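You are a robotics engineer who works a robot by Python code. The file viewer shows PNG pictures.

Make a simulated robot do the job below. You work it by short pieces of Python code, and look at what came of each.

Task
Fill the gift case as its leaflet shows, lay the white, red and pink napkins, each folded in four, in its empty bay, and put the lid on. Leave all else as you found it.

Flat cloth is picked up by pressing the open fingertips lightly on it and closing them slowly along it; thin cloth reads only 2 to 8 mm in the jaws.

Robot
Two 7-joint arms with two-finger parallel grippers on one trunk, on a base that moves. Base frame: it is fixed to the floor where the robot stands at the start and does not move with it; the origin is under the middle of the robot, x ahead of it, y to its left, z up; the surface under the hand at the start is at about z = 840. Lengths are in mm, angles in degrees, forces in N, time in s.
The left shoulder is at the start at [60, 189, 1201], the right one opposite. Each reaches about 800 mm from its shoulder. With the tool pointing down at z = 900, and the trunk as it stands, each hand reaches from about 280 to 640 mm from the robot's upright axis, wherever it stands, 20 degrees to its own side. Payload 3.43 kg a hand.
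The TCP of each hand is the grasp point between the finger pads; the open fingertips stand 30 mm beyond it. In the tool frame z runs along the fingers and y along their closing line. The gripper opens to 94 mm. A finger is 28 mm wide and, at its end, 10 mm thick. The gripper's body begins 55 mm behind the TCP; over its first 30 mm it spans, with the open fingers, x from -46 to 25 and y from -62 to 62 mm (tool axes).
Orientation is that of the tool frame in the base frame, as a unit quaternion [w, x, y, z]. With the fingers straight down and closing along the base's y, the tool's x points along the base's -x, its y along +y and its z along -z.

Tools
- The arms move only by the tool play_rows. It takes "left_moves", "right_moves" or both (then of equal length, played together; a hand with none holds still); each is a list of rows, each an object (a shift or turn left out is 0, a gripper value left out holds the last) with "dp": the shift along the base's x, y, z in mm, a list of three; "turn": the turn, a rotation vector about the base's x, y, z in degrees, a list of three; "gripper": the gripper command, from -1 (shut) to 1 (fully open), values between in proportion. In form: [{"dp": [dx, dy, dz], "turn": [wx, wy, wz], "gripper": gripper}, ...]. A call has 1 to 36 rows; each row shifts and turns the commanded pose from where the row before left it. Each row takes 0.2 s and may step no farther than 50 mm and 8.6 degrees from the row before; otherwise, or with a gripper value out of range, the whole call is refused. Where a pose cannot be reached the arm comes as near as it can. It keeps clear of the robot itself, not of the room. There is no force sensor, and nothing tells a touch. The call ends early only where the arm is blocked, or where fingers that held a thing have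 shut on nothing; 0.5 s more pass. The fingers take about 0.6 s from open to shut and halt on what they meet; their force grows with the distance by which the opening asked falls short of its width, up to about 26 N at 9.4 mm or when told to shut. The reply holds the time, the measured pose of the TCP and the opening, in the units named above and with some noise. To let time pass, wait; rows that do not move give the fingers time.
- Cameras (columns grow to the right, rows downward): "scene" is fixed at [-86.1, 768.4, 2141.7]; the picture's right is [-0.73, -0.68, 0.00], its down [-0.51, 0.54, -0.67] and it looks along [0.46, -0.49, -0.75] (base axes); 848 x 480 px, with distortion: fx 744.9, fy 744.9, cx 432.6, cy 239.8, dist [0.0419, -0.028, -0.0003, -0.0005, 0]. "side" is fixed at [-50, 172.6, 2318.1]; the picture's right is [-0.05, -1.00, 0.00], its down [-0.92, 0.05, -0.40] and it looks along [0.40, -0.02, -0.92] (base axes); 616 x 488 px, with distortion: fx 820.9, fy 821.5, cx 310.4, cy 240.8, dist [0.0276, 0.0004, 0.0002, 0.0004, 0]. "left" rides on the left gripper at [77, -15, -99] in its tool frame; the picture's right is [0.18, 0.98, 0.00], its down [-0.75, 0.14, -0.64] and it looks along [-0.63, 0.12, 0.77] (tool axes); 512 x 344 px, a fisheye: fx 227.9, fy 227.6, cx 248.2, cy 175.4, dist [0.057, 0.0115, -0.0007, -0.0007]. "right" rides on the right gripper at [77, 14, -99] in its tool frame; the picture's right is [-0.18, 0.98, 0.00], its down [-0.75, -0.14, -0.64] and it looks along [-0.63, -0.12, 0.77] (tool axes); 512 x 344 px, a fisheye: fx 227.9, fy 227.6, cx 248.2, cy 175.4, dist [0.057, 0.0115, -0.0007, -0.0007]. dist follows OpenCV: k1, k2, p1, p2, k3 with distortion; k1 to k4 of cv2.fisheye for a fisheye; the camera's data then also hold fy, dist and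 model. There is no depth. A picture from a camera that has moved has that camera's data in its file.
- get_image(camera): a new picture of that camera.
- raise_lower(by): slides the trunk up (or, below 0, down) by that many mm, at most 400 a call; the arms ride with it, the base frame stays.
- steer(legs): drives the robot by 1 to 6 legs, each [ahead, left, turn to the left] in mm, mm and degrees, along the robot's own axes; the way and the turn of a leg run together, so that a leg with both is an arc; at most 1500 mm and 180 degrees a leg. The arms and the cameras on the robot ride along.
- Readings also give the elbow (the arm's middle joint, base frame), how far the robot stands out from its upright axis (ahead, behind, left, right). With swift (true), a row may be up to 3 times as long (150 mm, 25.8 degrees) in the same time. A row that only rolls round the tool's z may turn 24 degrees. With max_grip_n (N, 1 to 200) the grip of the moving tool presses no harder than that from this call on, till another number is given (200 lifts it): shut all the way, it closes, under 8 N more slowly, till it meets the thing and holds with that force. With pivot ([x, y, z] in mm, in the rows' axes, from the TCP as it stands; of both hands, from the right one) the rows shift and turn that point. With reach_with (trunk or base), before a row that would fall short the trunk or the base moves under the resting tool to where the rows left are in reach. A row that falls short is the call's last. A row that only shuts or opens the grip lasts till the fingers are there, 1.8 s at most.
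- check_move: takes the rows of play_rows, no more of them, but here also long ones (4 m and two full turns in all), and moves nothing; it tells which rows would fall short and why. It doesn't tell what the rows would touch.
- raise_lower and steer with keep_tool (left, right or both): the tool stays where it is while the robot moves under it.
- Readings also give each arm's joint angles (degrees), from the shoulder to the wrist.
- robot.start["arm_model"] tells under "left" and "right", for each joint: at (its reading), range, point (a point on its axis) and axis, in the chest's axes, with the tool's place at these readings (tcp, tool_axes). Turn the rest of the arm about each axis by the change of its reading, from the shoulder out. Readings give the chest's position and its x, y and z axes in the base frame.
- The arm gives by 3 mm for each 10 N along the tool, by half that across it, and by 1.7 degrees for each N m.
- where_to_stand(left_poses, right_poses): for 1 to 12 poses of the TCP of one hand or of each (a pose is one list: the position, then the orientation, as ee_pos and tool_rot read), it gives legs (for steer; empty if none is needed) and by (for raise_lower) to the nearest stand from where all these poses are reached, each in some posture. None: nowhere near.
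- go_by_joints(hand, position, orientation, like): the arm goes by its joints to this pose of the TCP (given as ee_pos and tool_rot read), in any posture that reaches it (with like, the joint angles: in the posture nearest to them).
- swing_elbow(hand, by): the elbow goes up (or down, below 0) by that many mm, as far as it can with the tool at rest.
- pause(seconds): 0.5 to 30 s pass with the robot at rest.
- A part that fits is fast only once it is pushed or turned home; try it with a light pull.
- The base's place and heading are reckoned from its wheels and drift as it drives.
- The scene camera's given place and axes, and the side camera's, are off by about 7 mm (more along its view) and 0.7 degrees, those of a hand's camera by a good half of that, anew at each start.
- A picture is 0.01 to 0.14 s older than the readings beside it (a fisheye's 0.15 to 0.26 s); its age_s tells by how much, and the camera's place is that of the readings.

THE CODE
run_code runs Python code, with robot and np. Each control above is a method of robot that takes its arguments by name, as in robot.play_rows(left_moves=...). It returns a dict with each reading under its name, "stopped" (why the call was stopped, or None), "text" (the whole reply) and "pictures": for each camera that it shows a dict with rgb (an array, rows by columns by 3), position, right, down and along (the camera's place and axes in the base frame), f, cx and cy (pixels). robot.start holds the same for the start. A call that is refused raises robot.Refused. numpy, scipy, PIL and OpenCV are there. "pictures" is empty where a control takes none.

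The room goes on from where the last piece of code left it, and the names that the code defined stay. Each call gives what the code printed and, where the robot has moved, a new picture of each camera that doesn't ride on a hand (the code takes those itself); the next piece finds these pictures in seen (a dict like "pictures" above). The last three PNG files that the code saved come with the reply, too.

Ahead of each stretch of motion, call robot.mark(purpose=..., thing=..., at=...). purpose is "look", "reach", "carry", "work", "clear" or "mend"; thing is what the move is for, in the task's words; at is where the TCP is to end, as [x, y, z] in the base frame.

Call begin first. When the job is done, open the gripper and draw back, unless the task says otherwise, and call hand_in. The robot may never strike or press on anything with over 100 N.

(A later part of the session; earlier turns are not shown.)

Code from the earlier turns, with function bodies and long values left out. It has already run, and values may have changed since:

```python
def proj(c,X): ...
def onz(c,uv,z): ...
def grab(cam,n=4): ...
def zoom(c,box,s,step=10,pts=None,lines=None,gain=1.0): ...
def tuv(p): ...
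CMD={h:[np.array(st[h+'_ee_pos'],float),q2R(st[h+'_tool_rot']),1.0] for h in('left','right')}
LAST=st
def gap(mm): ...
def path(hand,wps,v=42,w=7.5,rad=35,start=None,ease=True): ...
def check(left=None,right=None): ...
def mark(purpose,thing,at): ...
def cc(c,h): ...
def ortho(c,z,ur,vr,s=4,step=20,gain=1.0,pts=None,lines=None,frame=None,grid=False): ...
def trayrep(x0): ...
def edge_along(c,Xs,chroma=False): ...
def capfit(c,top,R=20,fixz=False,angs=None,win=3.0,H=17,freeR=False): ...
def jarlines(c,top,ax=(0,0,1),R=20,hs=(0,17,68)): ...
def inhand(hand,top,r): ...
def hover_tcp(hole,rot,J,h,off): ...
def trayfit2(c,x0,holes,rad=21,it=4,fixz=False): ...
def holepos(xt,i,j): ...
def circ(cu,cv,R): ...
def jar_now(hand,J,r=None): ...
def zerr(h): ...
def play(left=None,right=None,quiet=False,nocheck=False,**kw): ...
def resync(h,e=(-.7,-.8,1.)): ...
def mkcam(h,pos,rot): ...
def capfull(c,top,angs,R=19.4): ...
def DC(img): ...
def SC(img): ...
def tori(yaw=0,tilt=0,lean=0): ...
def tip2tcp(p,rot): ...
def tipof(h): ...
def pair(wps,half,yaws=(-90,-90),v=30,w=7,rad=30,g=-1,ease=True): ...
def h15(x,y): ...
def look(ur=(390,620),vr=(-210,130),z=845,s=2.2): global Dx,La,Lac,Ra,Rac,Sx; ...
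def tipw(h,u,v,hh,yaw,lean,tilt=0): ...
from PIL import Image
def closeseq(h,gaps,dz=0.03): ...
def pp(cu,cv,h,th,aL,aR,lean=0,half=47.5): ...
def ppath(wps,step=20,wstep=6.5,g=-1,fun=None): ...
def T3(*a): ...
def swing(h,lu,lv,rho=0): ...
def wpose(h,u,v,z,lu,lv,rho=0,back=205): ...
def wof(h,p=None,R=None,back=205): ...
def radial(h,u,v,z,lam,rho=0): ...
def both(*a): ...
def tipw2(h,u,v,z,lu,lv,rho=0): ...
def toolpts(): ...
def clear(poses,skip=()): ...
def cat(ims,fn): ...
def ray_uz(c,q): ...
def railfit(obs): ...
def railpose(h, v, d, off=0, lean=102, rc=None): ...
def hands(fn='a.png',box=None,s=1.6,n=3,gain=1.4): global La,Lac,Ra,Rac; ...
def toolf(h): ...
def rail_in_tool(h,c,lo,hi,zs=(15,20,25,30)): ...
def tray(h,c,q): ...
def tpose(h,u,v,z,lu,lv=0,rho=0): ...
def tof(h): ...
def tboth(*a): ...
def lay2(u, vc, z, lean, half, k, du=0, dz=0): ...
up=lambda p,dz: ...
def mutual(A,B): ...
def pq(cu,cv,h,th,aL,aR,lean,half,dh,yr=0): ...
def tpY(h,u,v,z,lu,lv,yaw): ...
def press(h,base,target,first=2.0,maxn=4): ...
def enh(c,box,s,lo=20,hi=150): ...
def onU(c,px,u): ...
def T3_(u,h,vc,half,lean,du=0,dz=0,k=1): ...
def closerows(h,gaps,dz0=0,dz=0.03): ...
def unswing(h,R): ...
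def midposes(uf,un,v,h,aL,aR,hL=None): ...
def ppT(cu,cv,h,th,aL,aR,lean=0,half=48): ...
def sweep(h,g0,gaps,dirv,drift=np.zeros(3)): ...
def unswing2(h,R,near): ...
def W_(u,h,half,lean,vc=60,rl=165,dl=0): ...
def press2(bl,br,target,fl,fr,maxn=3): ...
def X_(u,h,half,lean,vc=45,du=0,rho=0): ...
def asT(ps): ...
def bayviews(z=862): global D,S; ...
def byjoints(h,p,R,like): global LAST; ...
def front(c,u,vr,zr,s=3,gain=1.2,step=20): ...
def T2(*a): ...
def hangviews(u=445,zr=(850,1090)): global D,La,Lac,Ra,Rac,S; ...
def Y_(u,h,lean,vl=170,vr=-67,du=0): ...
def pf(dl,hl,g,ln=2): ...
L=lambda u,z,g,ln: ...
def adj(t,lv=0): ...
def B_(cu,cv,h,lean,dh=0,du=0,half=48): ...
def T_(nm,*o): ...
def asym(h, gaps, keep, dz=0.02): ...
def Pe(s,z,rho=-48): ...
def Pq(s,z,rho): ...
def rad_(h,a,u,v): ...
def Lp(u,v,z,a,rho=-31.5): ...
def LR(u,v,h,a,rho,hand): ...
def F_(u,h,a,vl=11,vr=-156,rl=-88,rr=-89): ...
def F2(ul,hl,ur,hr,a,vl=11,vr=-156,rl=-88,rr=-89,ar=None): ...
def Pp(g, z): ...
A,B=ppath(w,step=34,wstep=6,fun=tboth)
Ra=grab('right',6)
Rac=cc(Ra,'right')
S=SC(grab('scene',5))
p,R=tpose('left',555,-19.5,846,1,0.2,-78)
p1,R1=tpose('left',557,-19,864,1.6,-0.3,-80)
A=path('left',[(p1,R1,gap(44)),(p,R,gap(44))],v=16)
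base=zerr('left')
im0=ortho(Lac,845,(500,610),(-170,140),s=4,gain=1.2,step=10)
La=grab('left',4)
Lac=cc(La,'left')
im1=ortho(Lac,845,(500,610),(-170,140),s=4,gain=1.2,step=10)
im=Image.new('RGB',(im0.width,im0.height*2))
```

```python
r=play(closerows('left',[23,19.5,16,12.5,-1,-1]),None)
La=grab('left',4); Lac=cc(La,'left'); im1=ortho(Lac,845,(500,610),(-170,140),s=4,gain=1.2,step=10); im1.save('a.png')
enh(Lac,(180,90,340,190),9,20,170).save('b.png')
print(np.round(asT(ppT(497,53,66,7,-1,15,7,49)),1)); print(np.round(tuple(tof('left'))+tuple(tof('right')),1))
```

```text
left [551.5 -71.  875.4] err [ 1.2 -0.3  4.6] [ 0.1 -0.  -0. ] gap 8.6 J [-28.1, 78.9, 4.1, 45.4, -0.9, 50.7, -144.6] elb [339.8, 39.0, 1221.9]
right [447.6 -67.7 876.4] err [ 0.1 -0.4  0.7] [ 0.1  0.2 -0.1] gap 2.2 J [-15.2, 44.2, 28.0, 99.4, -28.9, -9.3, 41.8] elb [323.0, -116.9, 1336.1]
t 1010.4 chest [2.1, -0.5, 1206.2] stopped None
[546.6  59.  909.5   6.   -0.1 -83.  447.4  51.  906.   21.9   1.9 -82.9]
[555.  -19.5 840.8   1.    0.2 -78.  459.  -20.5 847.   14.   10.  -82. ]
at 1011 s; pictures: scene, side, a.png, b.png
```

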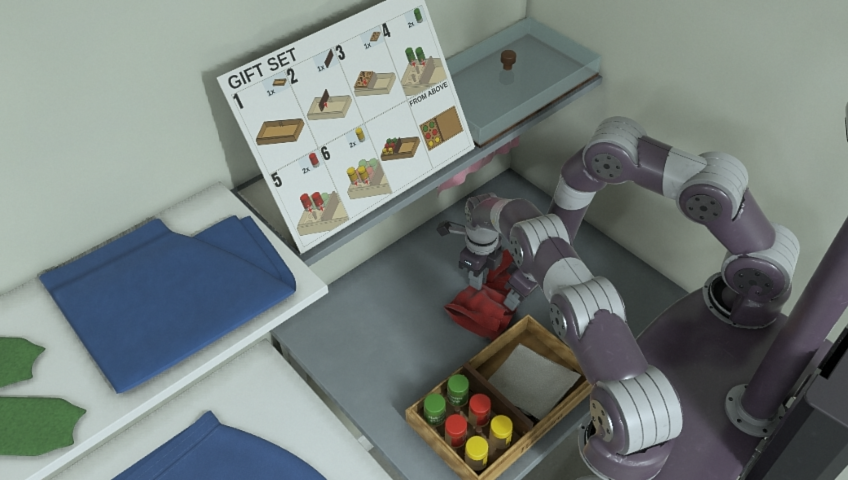

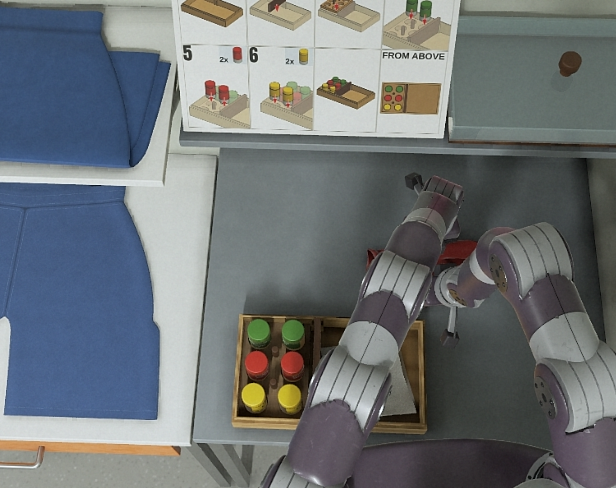

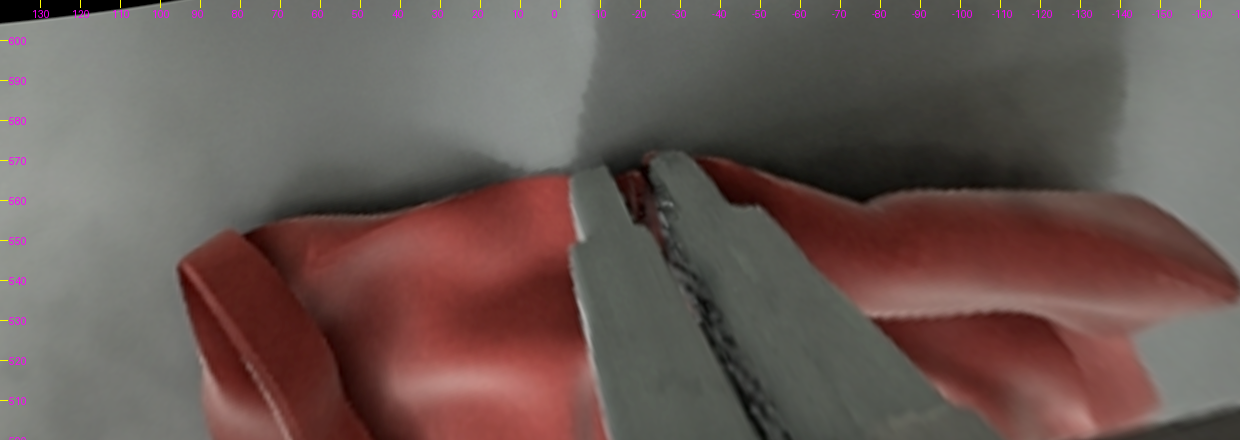

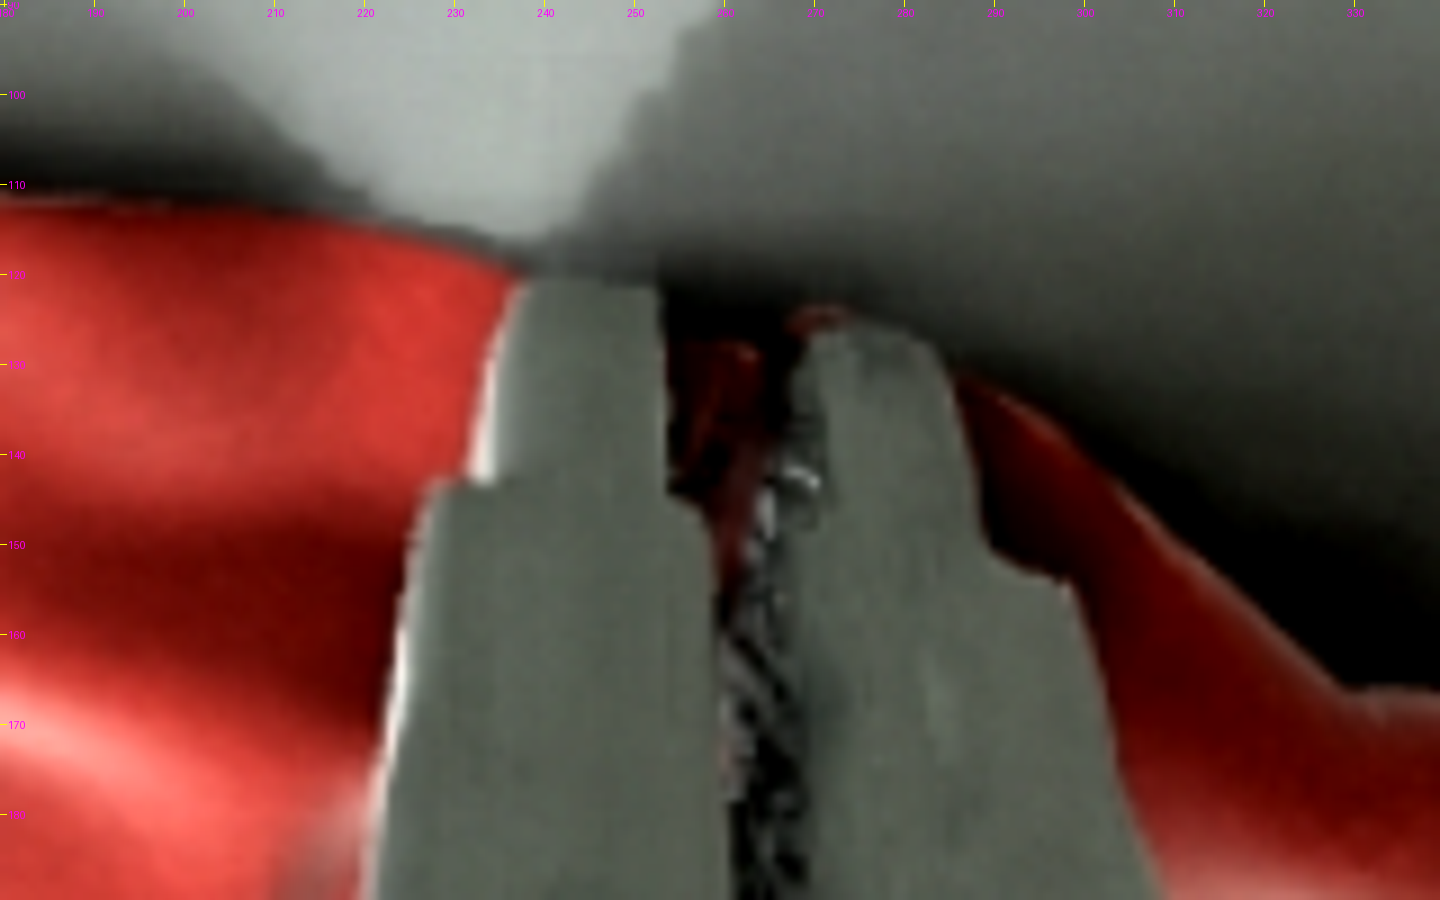

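```python
cur=tuple(tof('left'))+tuple(tof('right'))
w=[cur,adj(asT(ppT(502,-19,35,4,-1,13,6,48.5)),8),adj(asT(ppT(496,-16,72,9,-1,14,11,48.5)),6),adj(asT(ppT(486,-4,112,26,-1,13,16,48)),3),asT(ppT(474,25,148,53,-1,13.5,14,47)),asT(ppT(450,80,178,90,-1,13.5,11,45))]
A,B=ppath(w,step=26,wstep=6.5,fun=tboth)
t=check(A,B); m=mutual(A,B); print(len(A),t,m,clear(A),clear(B))
if 'every row' in t and min(m)>=17:
    mark('carry','red napkin',B[-1][0])
    r=play(A,B)
    S=SC(grab('scene',6)); D=DC(grab('side',6)); hands('a.png')
    cat([front(S,450,(-30,200),(850,1050)),front(D,450,(-30,200),(850,1050))],'b.png')
    cat([zoom(Lac,(190,40,320,200),5.5,step=10,gain=1.0),zoom(Rac,(190,0,320,200),4.4,step=10,gain=0.8)],'c.png')
```

```text
19 every row is in reach [25, 29, 32, 32, 29, 27, 26, 26, 25, 25, 25, 26, 26, 25, 23, 21, 19, 18, 17] {'shelf': (27, 4), 'leaflet': (39, 4), 'wshelf': (192, 18), 'wall': (253, 0), 'case': (98, 0), 'jars': (115, 18), 'table': (8, 0)} {'shelf': (88, 18), 'leaflet': (93, 18), 'wshelf': (356, 18), 'wall': (212, 11), 'case': (23, 1), 'jars': (153, 1), 'table': (5, 0)}
left [ 455.9   83.9 1053.4] err [0.9 0.  2.5] [ 0.2  0.1 -0.1] gap 2.1 J [-15.5, 17.1, 23.0, 102.0, -2.6, 26.9, -77.9] elb [228.8, 142.0, 1448.0]
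right [ 444.5   -8.3 1048.1] err [0.  0.8 1.5] [ 0.1  0.  -0. ] gap 2.2 J [-21.8, 6.1, 45.6, 87.4, 16.4, 25.9, -78.1] elb [211.0, -127.9, 1426.0]
t 1015.7 chest [1.7, 0.2, 1196.9] stopped None
at 1016 s; pictures: scene, side, a.png, b.png, c.png
```

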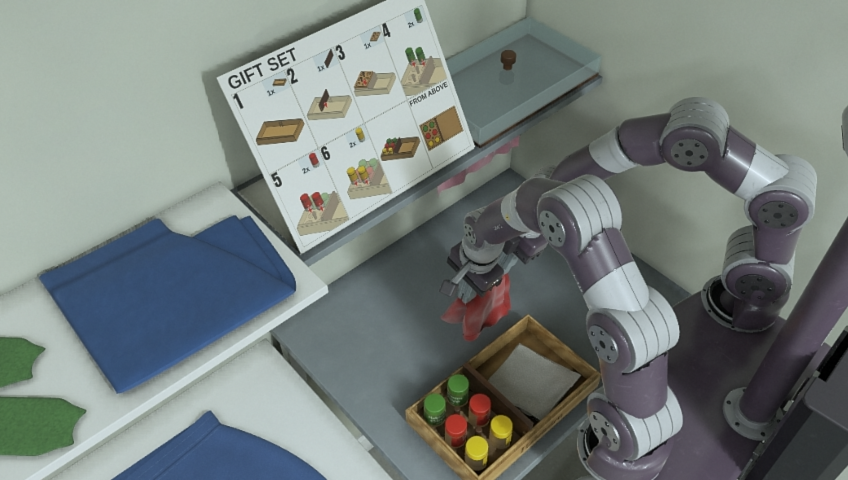

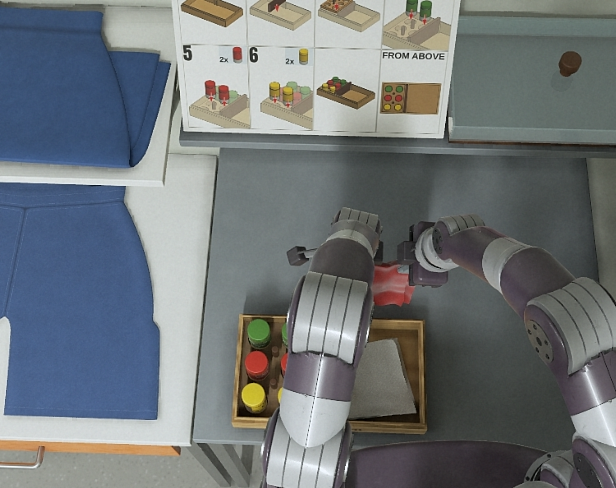

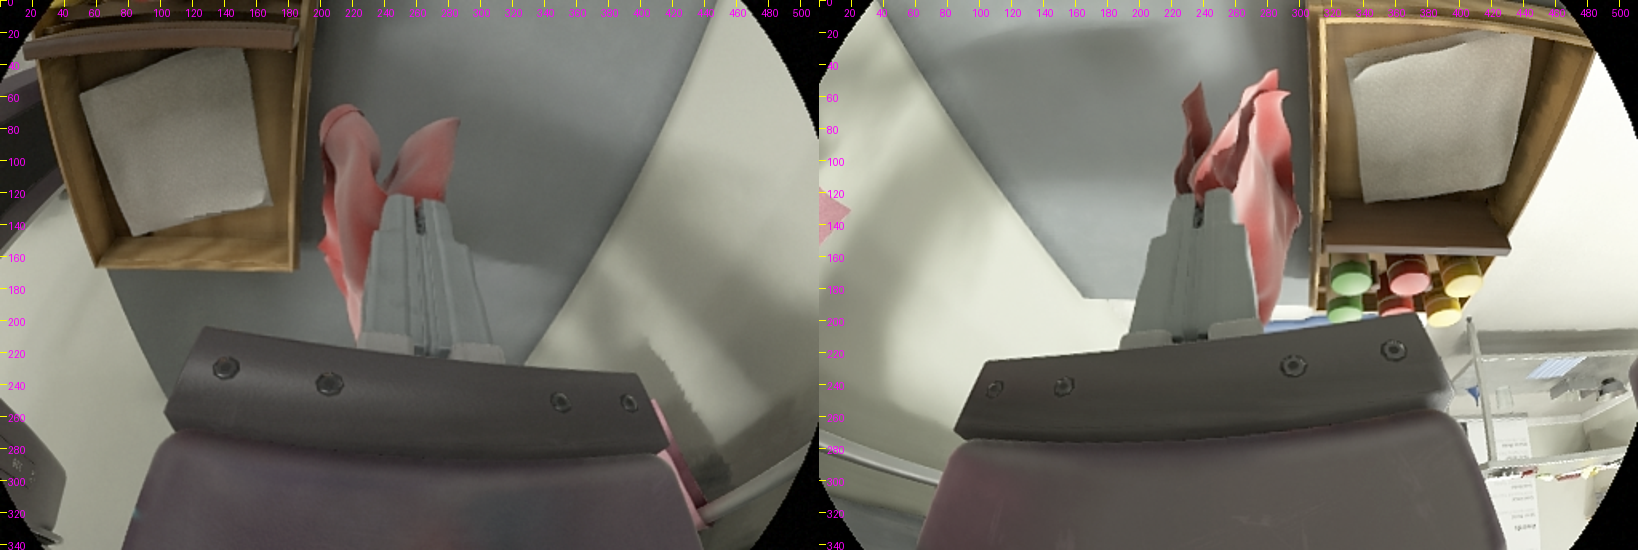

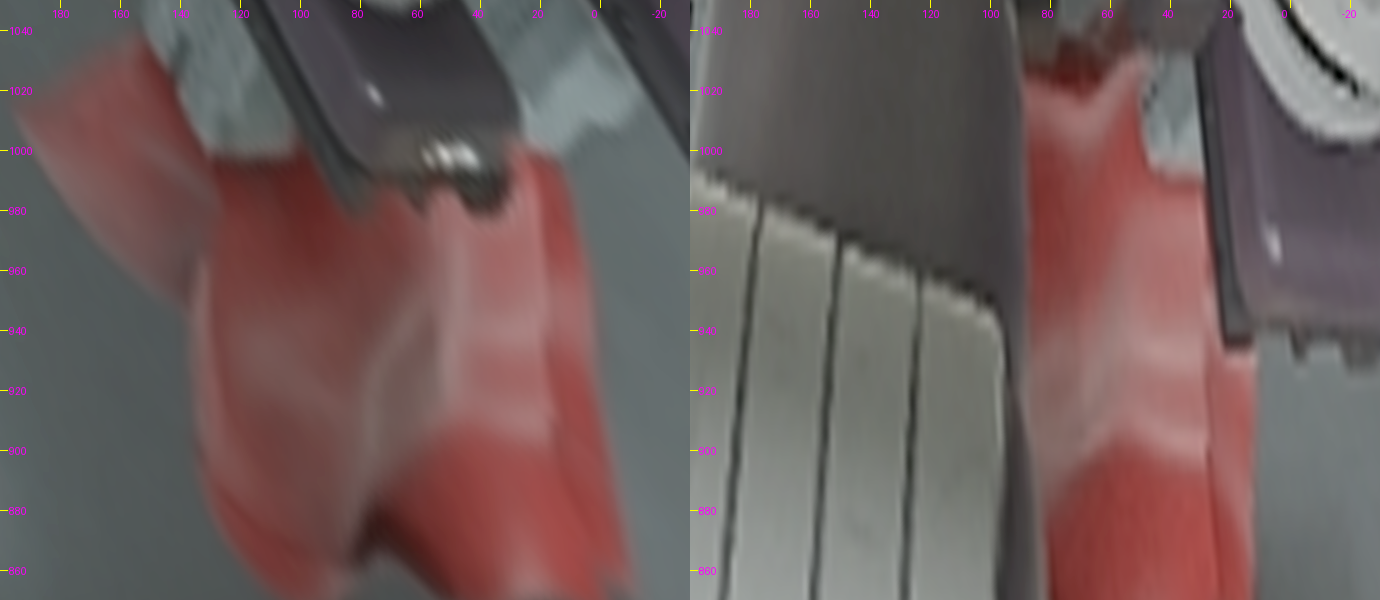

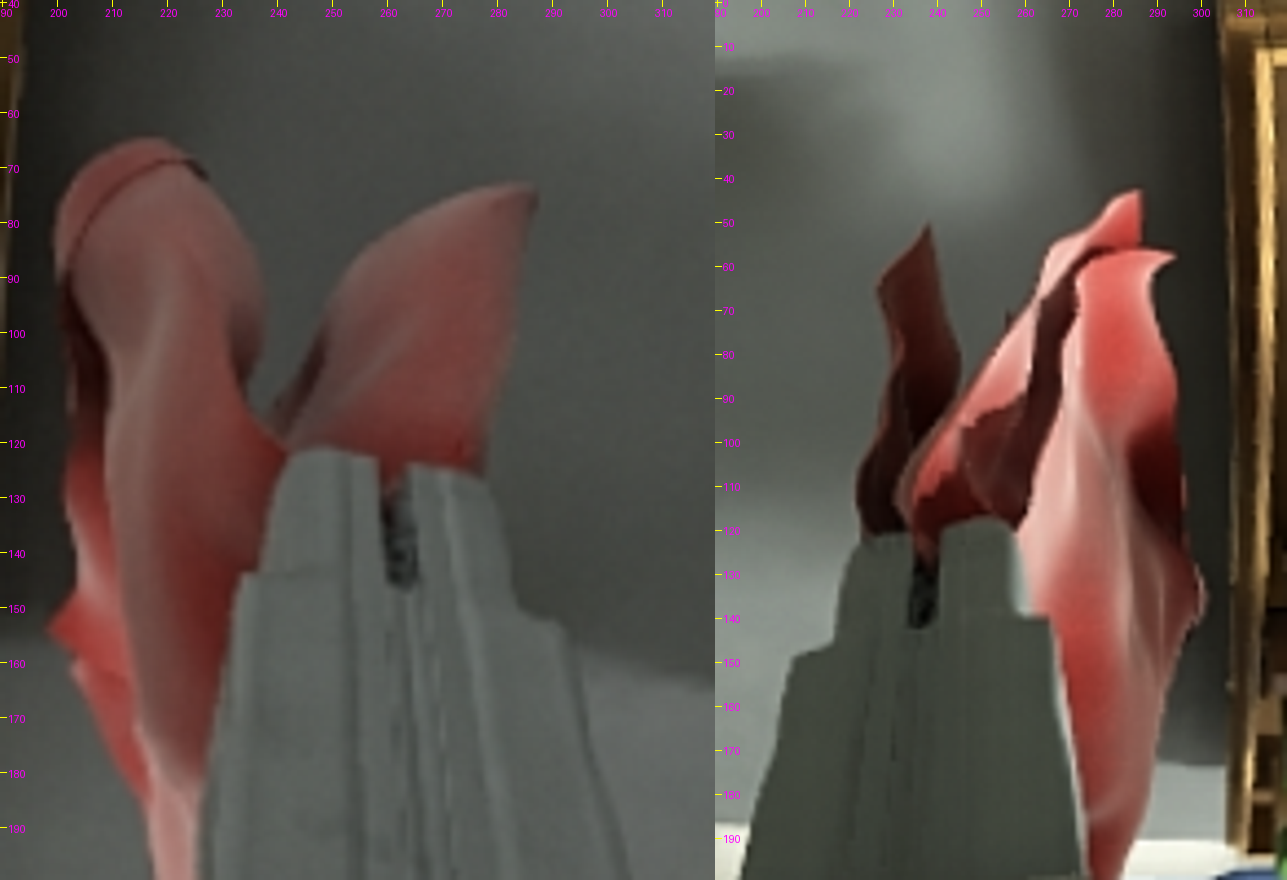

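```python
zoom(S,(430,260,530,350),10,gain=1.1).save('a.png')
tl=tuv(tipof('left')); tr=tuv(tipof('right')); print(tl,tr)
X=T_('far left',(Lac,(287,74)),(S,(442,318))); print(np.linalg.norm(tuv(X)-tl))
X=T_('near left',(Lac,(213,66)),(S,(466,338))); print(np.linalg.norm(tuv(X)-tl))
X=T_('B',(Rac,(286,43)),(Lac,(199,154))); print(np.linalg.norm(tuv(X)-tr),proj(S,X),proj(D,X))
X=T_('A',(Rac,(293,58)),(Lac,(203,161))); print(np.linalg.norm(tuv(X)-tr),proj(S,X),proj(D,X))
for z in (890,900,910,920,940): print(z,np.round(tuv(onz(Rac,(238,51),z))))
```

```text
[ 451.   125.  1021.5] [ 449.   39. 1018.]
far left [507.6 141.1 905.4] [2.9 2.9]
130.1272811217573
near left [428.2 145.  921. ] [0.8 0.8]
104.97867975298486
B [423.2  25.8 904.1] [0.9 0.9]
117.49459996308106 [509.6 311.7] [405.3 304.9]
A [422.1  31.8 926.3] [4.2 4.2]
95.8588154914787 [508.7 307.1] [403.  301.3]
890 [476.  36. 890.]
900 [473.  31. 900.]
910 [471.  27. 910.]
920 [468.  23. 920.]
940 [462.  14. 940.]
at 1016 s; pictures: a.png
```

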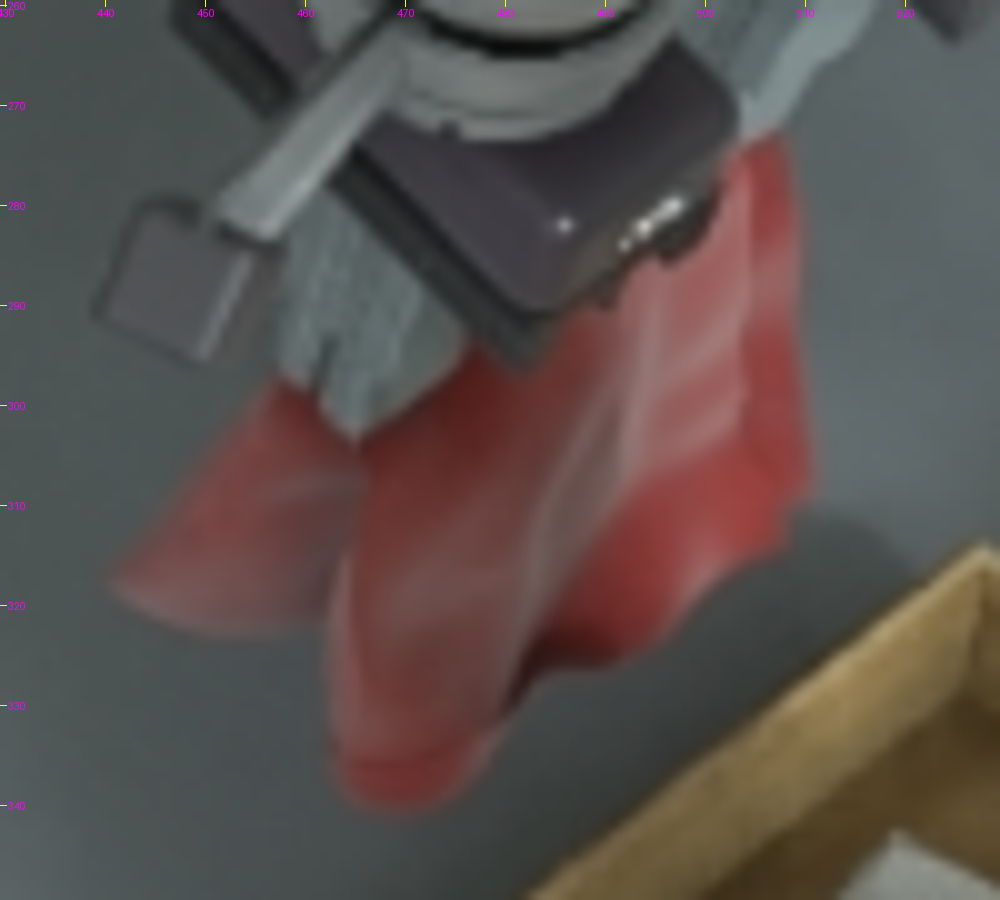

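```python
cur=tuple(tof('left'))+tuple(tof('right'))
for fl in (14,10,6,2):
    w=[cur,B_(428,86,152,11,0,0,45.5),B_(385,87,133,11,0,0,46),B_(340,87,110,11,0,0,46),B_(303,87,82,(11+fl)/2,0,0,46),B_(277,87,56,fl,0,0,46),B_(262,87,34,fl,0,0,46)]
    A,B=ppath(w,step=20,wstep=6,fun=tboth)
    t=check(A,B); m=mutual(A,B); print(fl,len(A),t[:200],min(m),clear(A,skip=('case',))['jars'])
```

```text
14 15 left hand would fall short: row 12 (row 12: joint 2 at its end (1 is at the shoulder); short by 6.0 mm and 0.0 degrees; another posture of the arm reaches the last pose; with reach_with the robot look 18 (30, 13)
10 15 every row is in reach 18 (30, 13)
6 15 every row is in reach 18 (30, 13)
2 15 every row is in reach 18 (30, 13)
at 1016 s; pictures: scene, side
```

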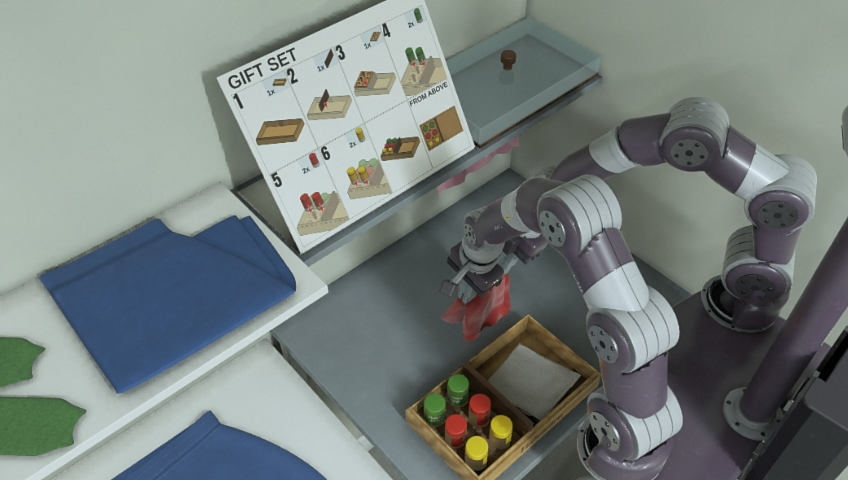

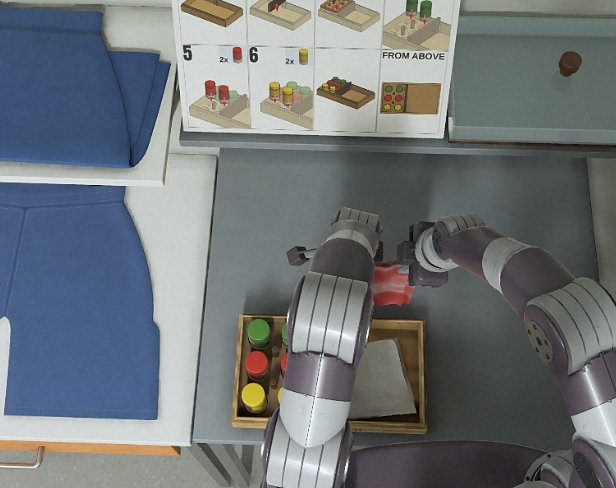

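```python
fl=6
w=[cur,B_(428,86,152,11,0,0,45.5),B_(385,87,133,11,0,0,46),B_(340,87,110,10,0,0,46),B_(303,87,82,8,0,0,46),B_(277,87,56,fl,0,0,46),B_(262,87,34,fl,0,0,46)]
A,B=ppath(w,step=19,wstep=6,fun=tboth)
mark('carry','red napkin',B[-1][0])
r=play(A,B)
bayviews(864)
```

```text
left [271.5 109.6 909.9] err [0.4 0.7 2.6] [-0.1  0.2  0.1] gap 2.1 J [-21.2, -7.9, 75.9, 105.3, -37.6, 1.0, -36.6] elb [189.2, 138.9, 1379.0]
right [259.5  14.9 904.4] err [-0.9  0.9  1.4] [ 0.1  0.1 -0.1] gap 2.2 J [-42.1, -15.9, 92.5, 85.5, 51.5, 6.2, -93.9] elb [148.1, -109.0, 1350.2]
t 1019.6 chest [0.4, 0.2, 1194.0] stopped None
at 1020 s; pictures: scene, side, a.png, b.png, c.png
```

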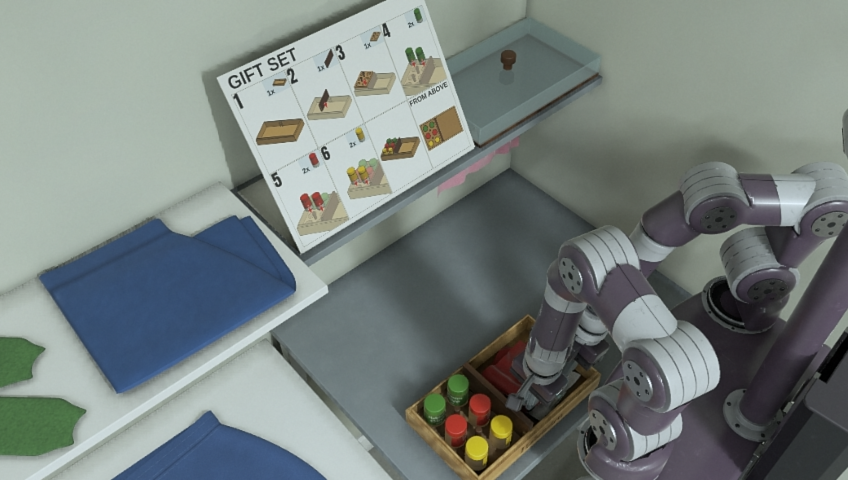

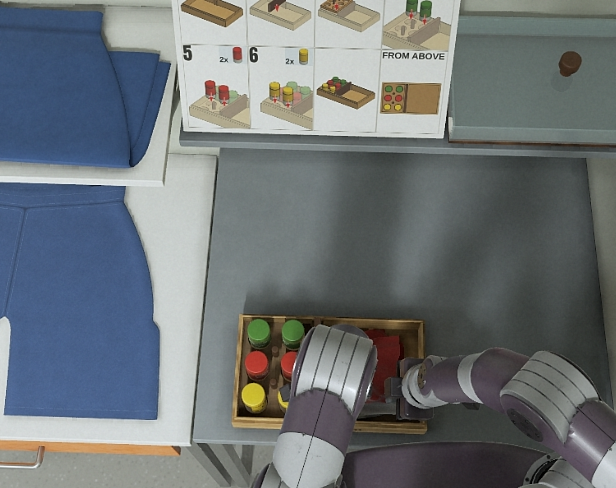

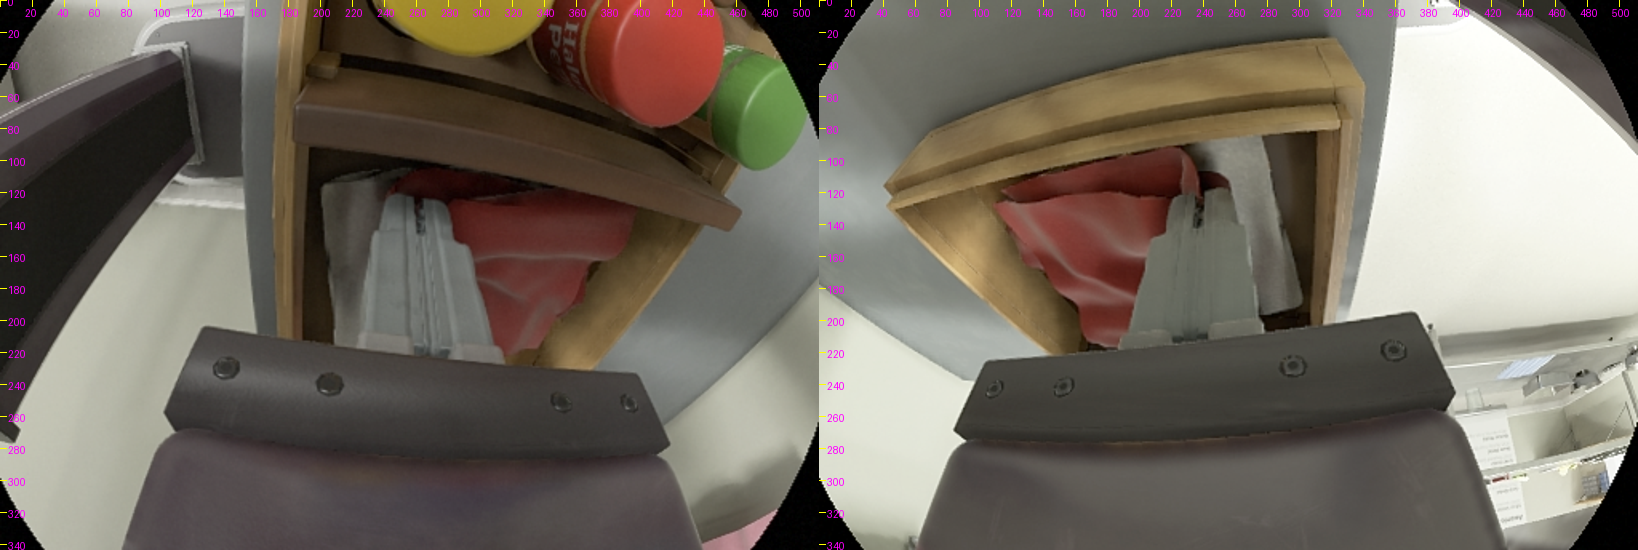

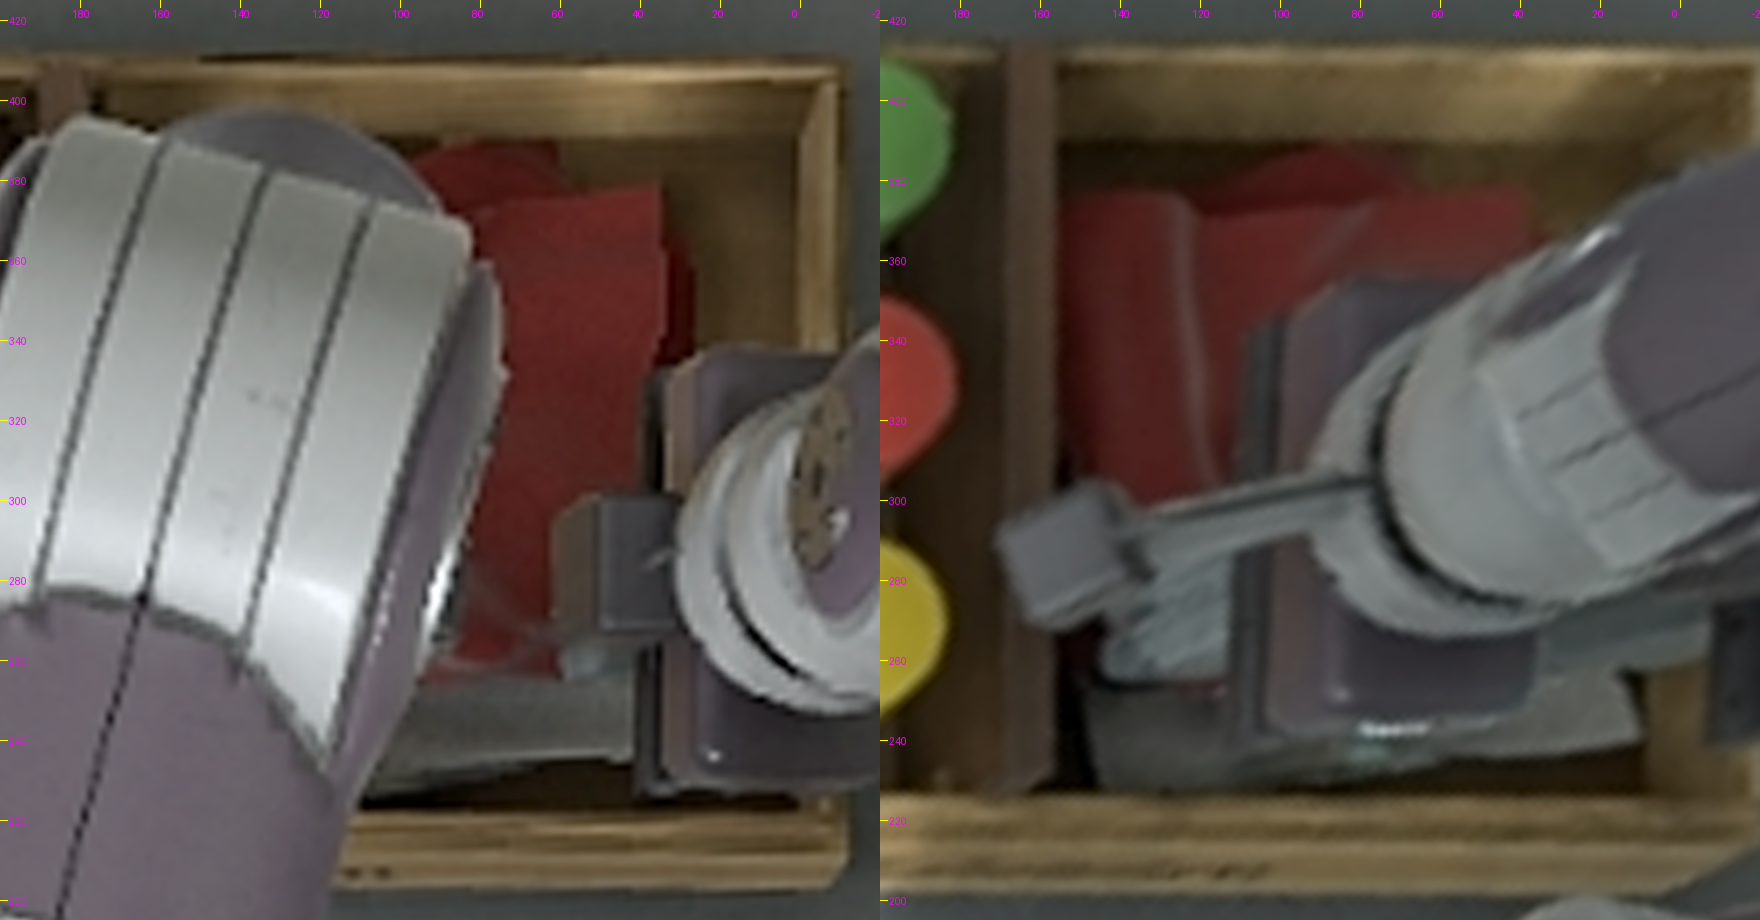

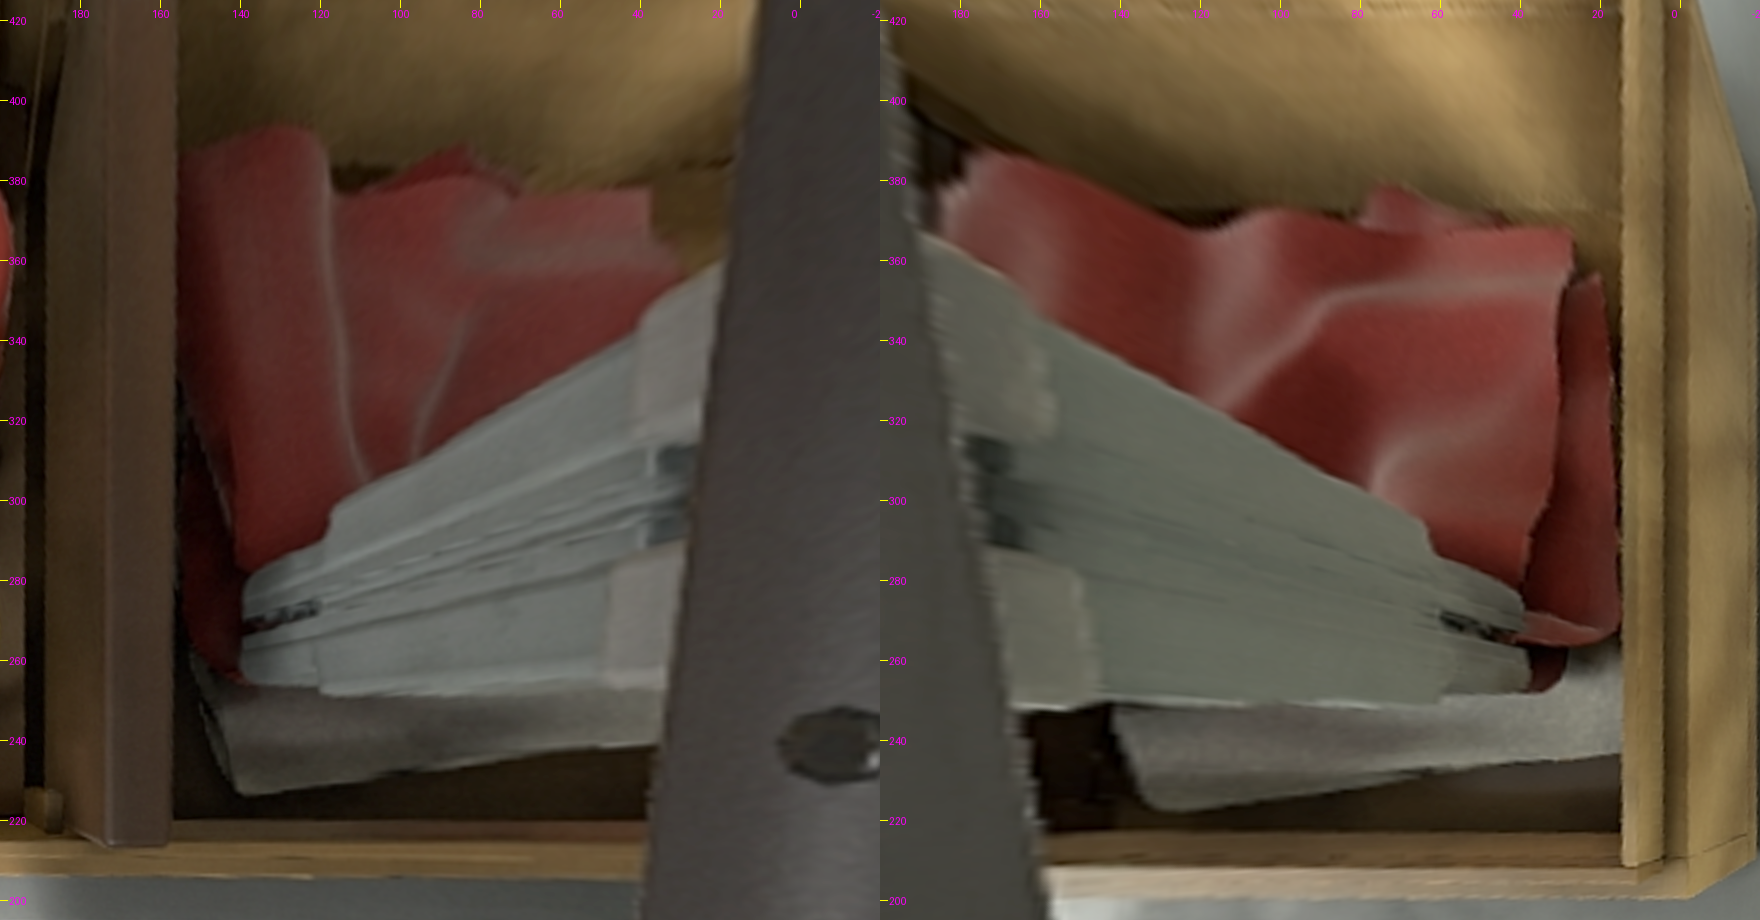

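```python
cur=tuple(tof('left'))+tuple(tof('right'))
A,B=ppath([cur,B_(249,87,25,4,-1,0,46)],step=10,fun=tboth)
def addg(P,gs): return [(P[-1][0],P[-1][1],gap(g)) for g in gs]
A+=addg(A,(14,26)); B+=addg(B,(14,26))
w=[B_(249,87,25,4,-1,0,46),B_(247,87,62,3,0,0,47),B_(262,90,105,3,0,0,62),B_(290,92,140,4,0,0,90)]
A2,B2=ppath(w,step=26,g=gap(27),fun=tboth)
A+=A2;B+=B2
t=check(A,B); m=mutual(A,B); print(len(A),t[:200],m,clear(A,skip=('case',))['jars'])
if 'every row' in t:
    mark('clear','red napkin',B[-1][0])
    r=play(A,B)
    bayviews(862)
```

```text
13 every row is in reach [19, 19, 19, 19, 19, 19, 20, 24, 38, 55, 75, 98, 107] (27, 8)
left [ 304.8  154.9 1016.1] err [ 0.3 -0.2  2.7] [-0.  -0.  -0.2] gap 26.1 J [-7.3, -18.7, 58.4, 113.0, 2.2, 23.2, -90.1] elb [136.9, 178.9, 1445.9]
right [ 285.4  -26.8 1010.1] err [-0.2  0.7  1. ] [ 0.  -0.1  0.1] gap 26.2 J [-29.2, -13.1, 55.4, 114.2, 36.0, 15.2, -90.2] elb [143.9, -142.1, 1443.9]
t 1024.1 chest [0.6, 0.2, 1194.8] stopped None
at 1024 s; pictures: scene, side, a.png, b.png, c.png
```

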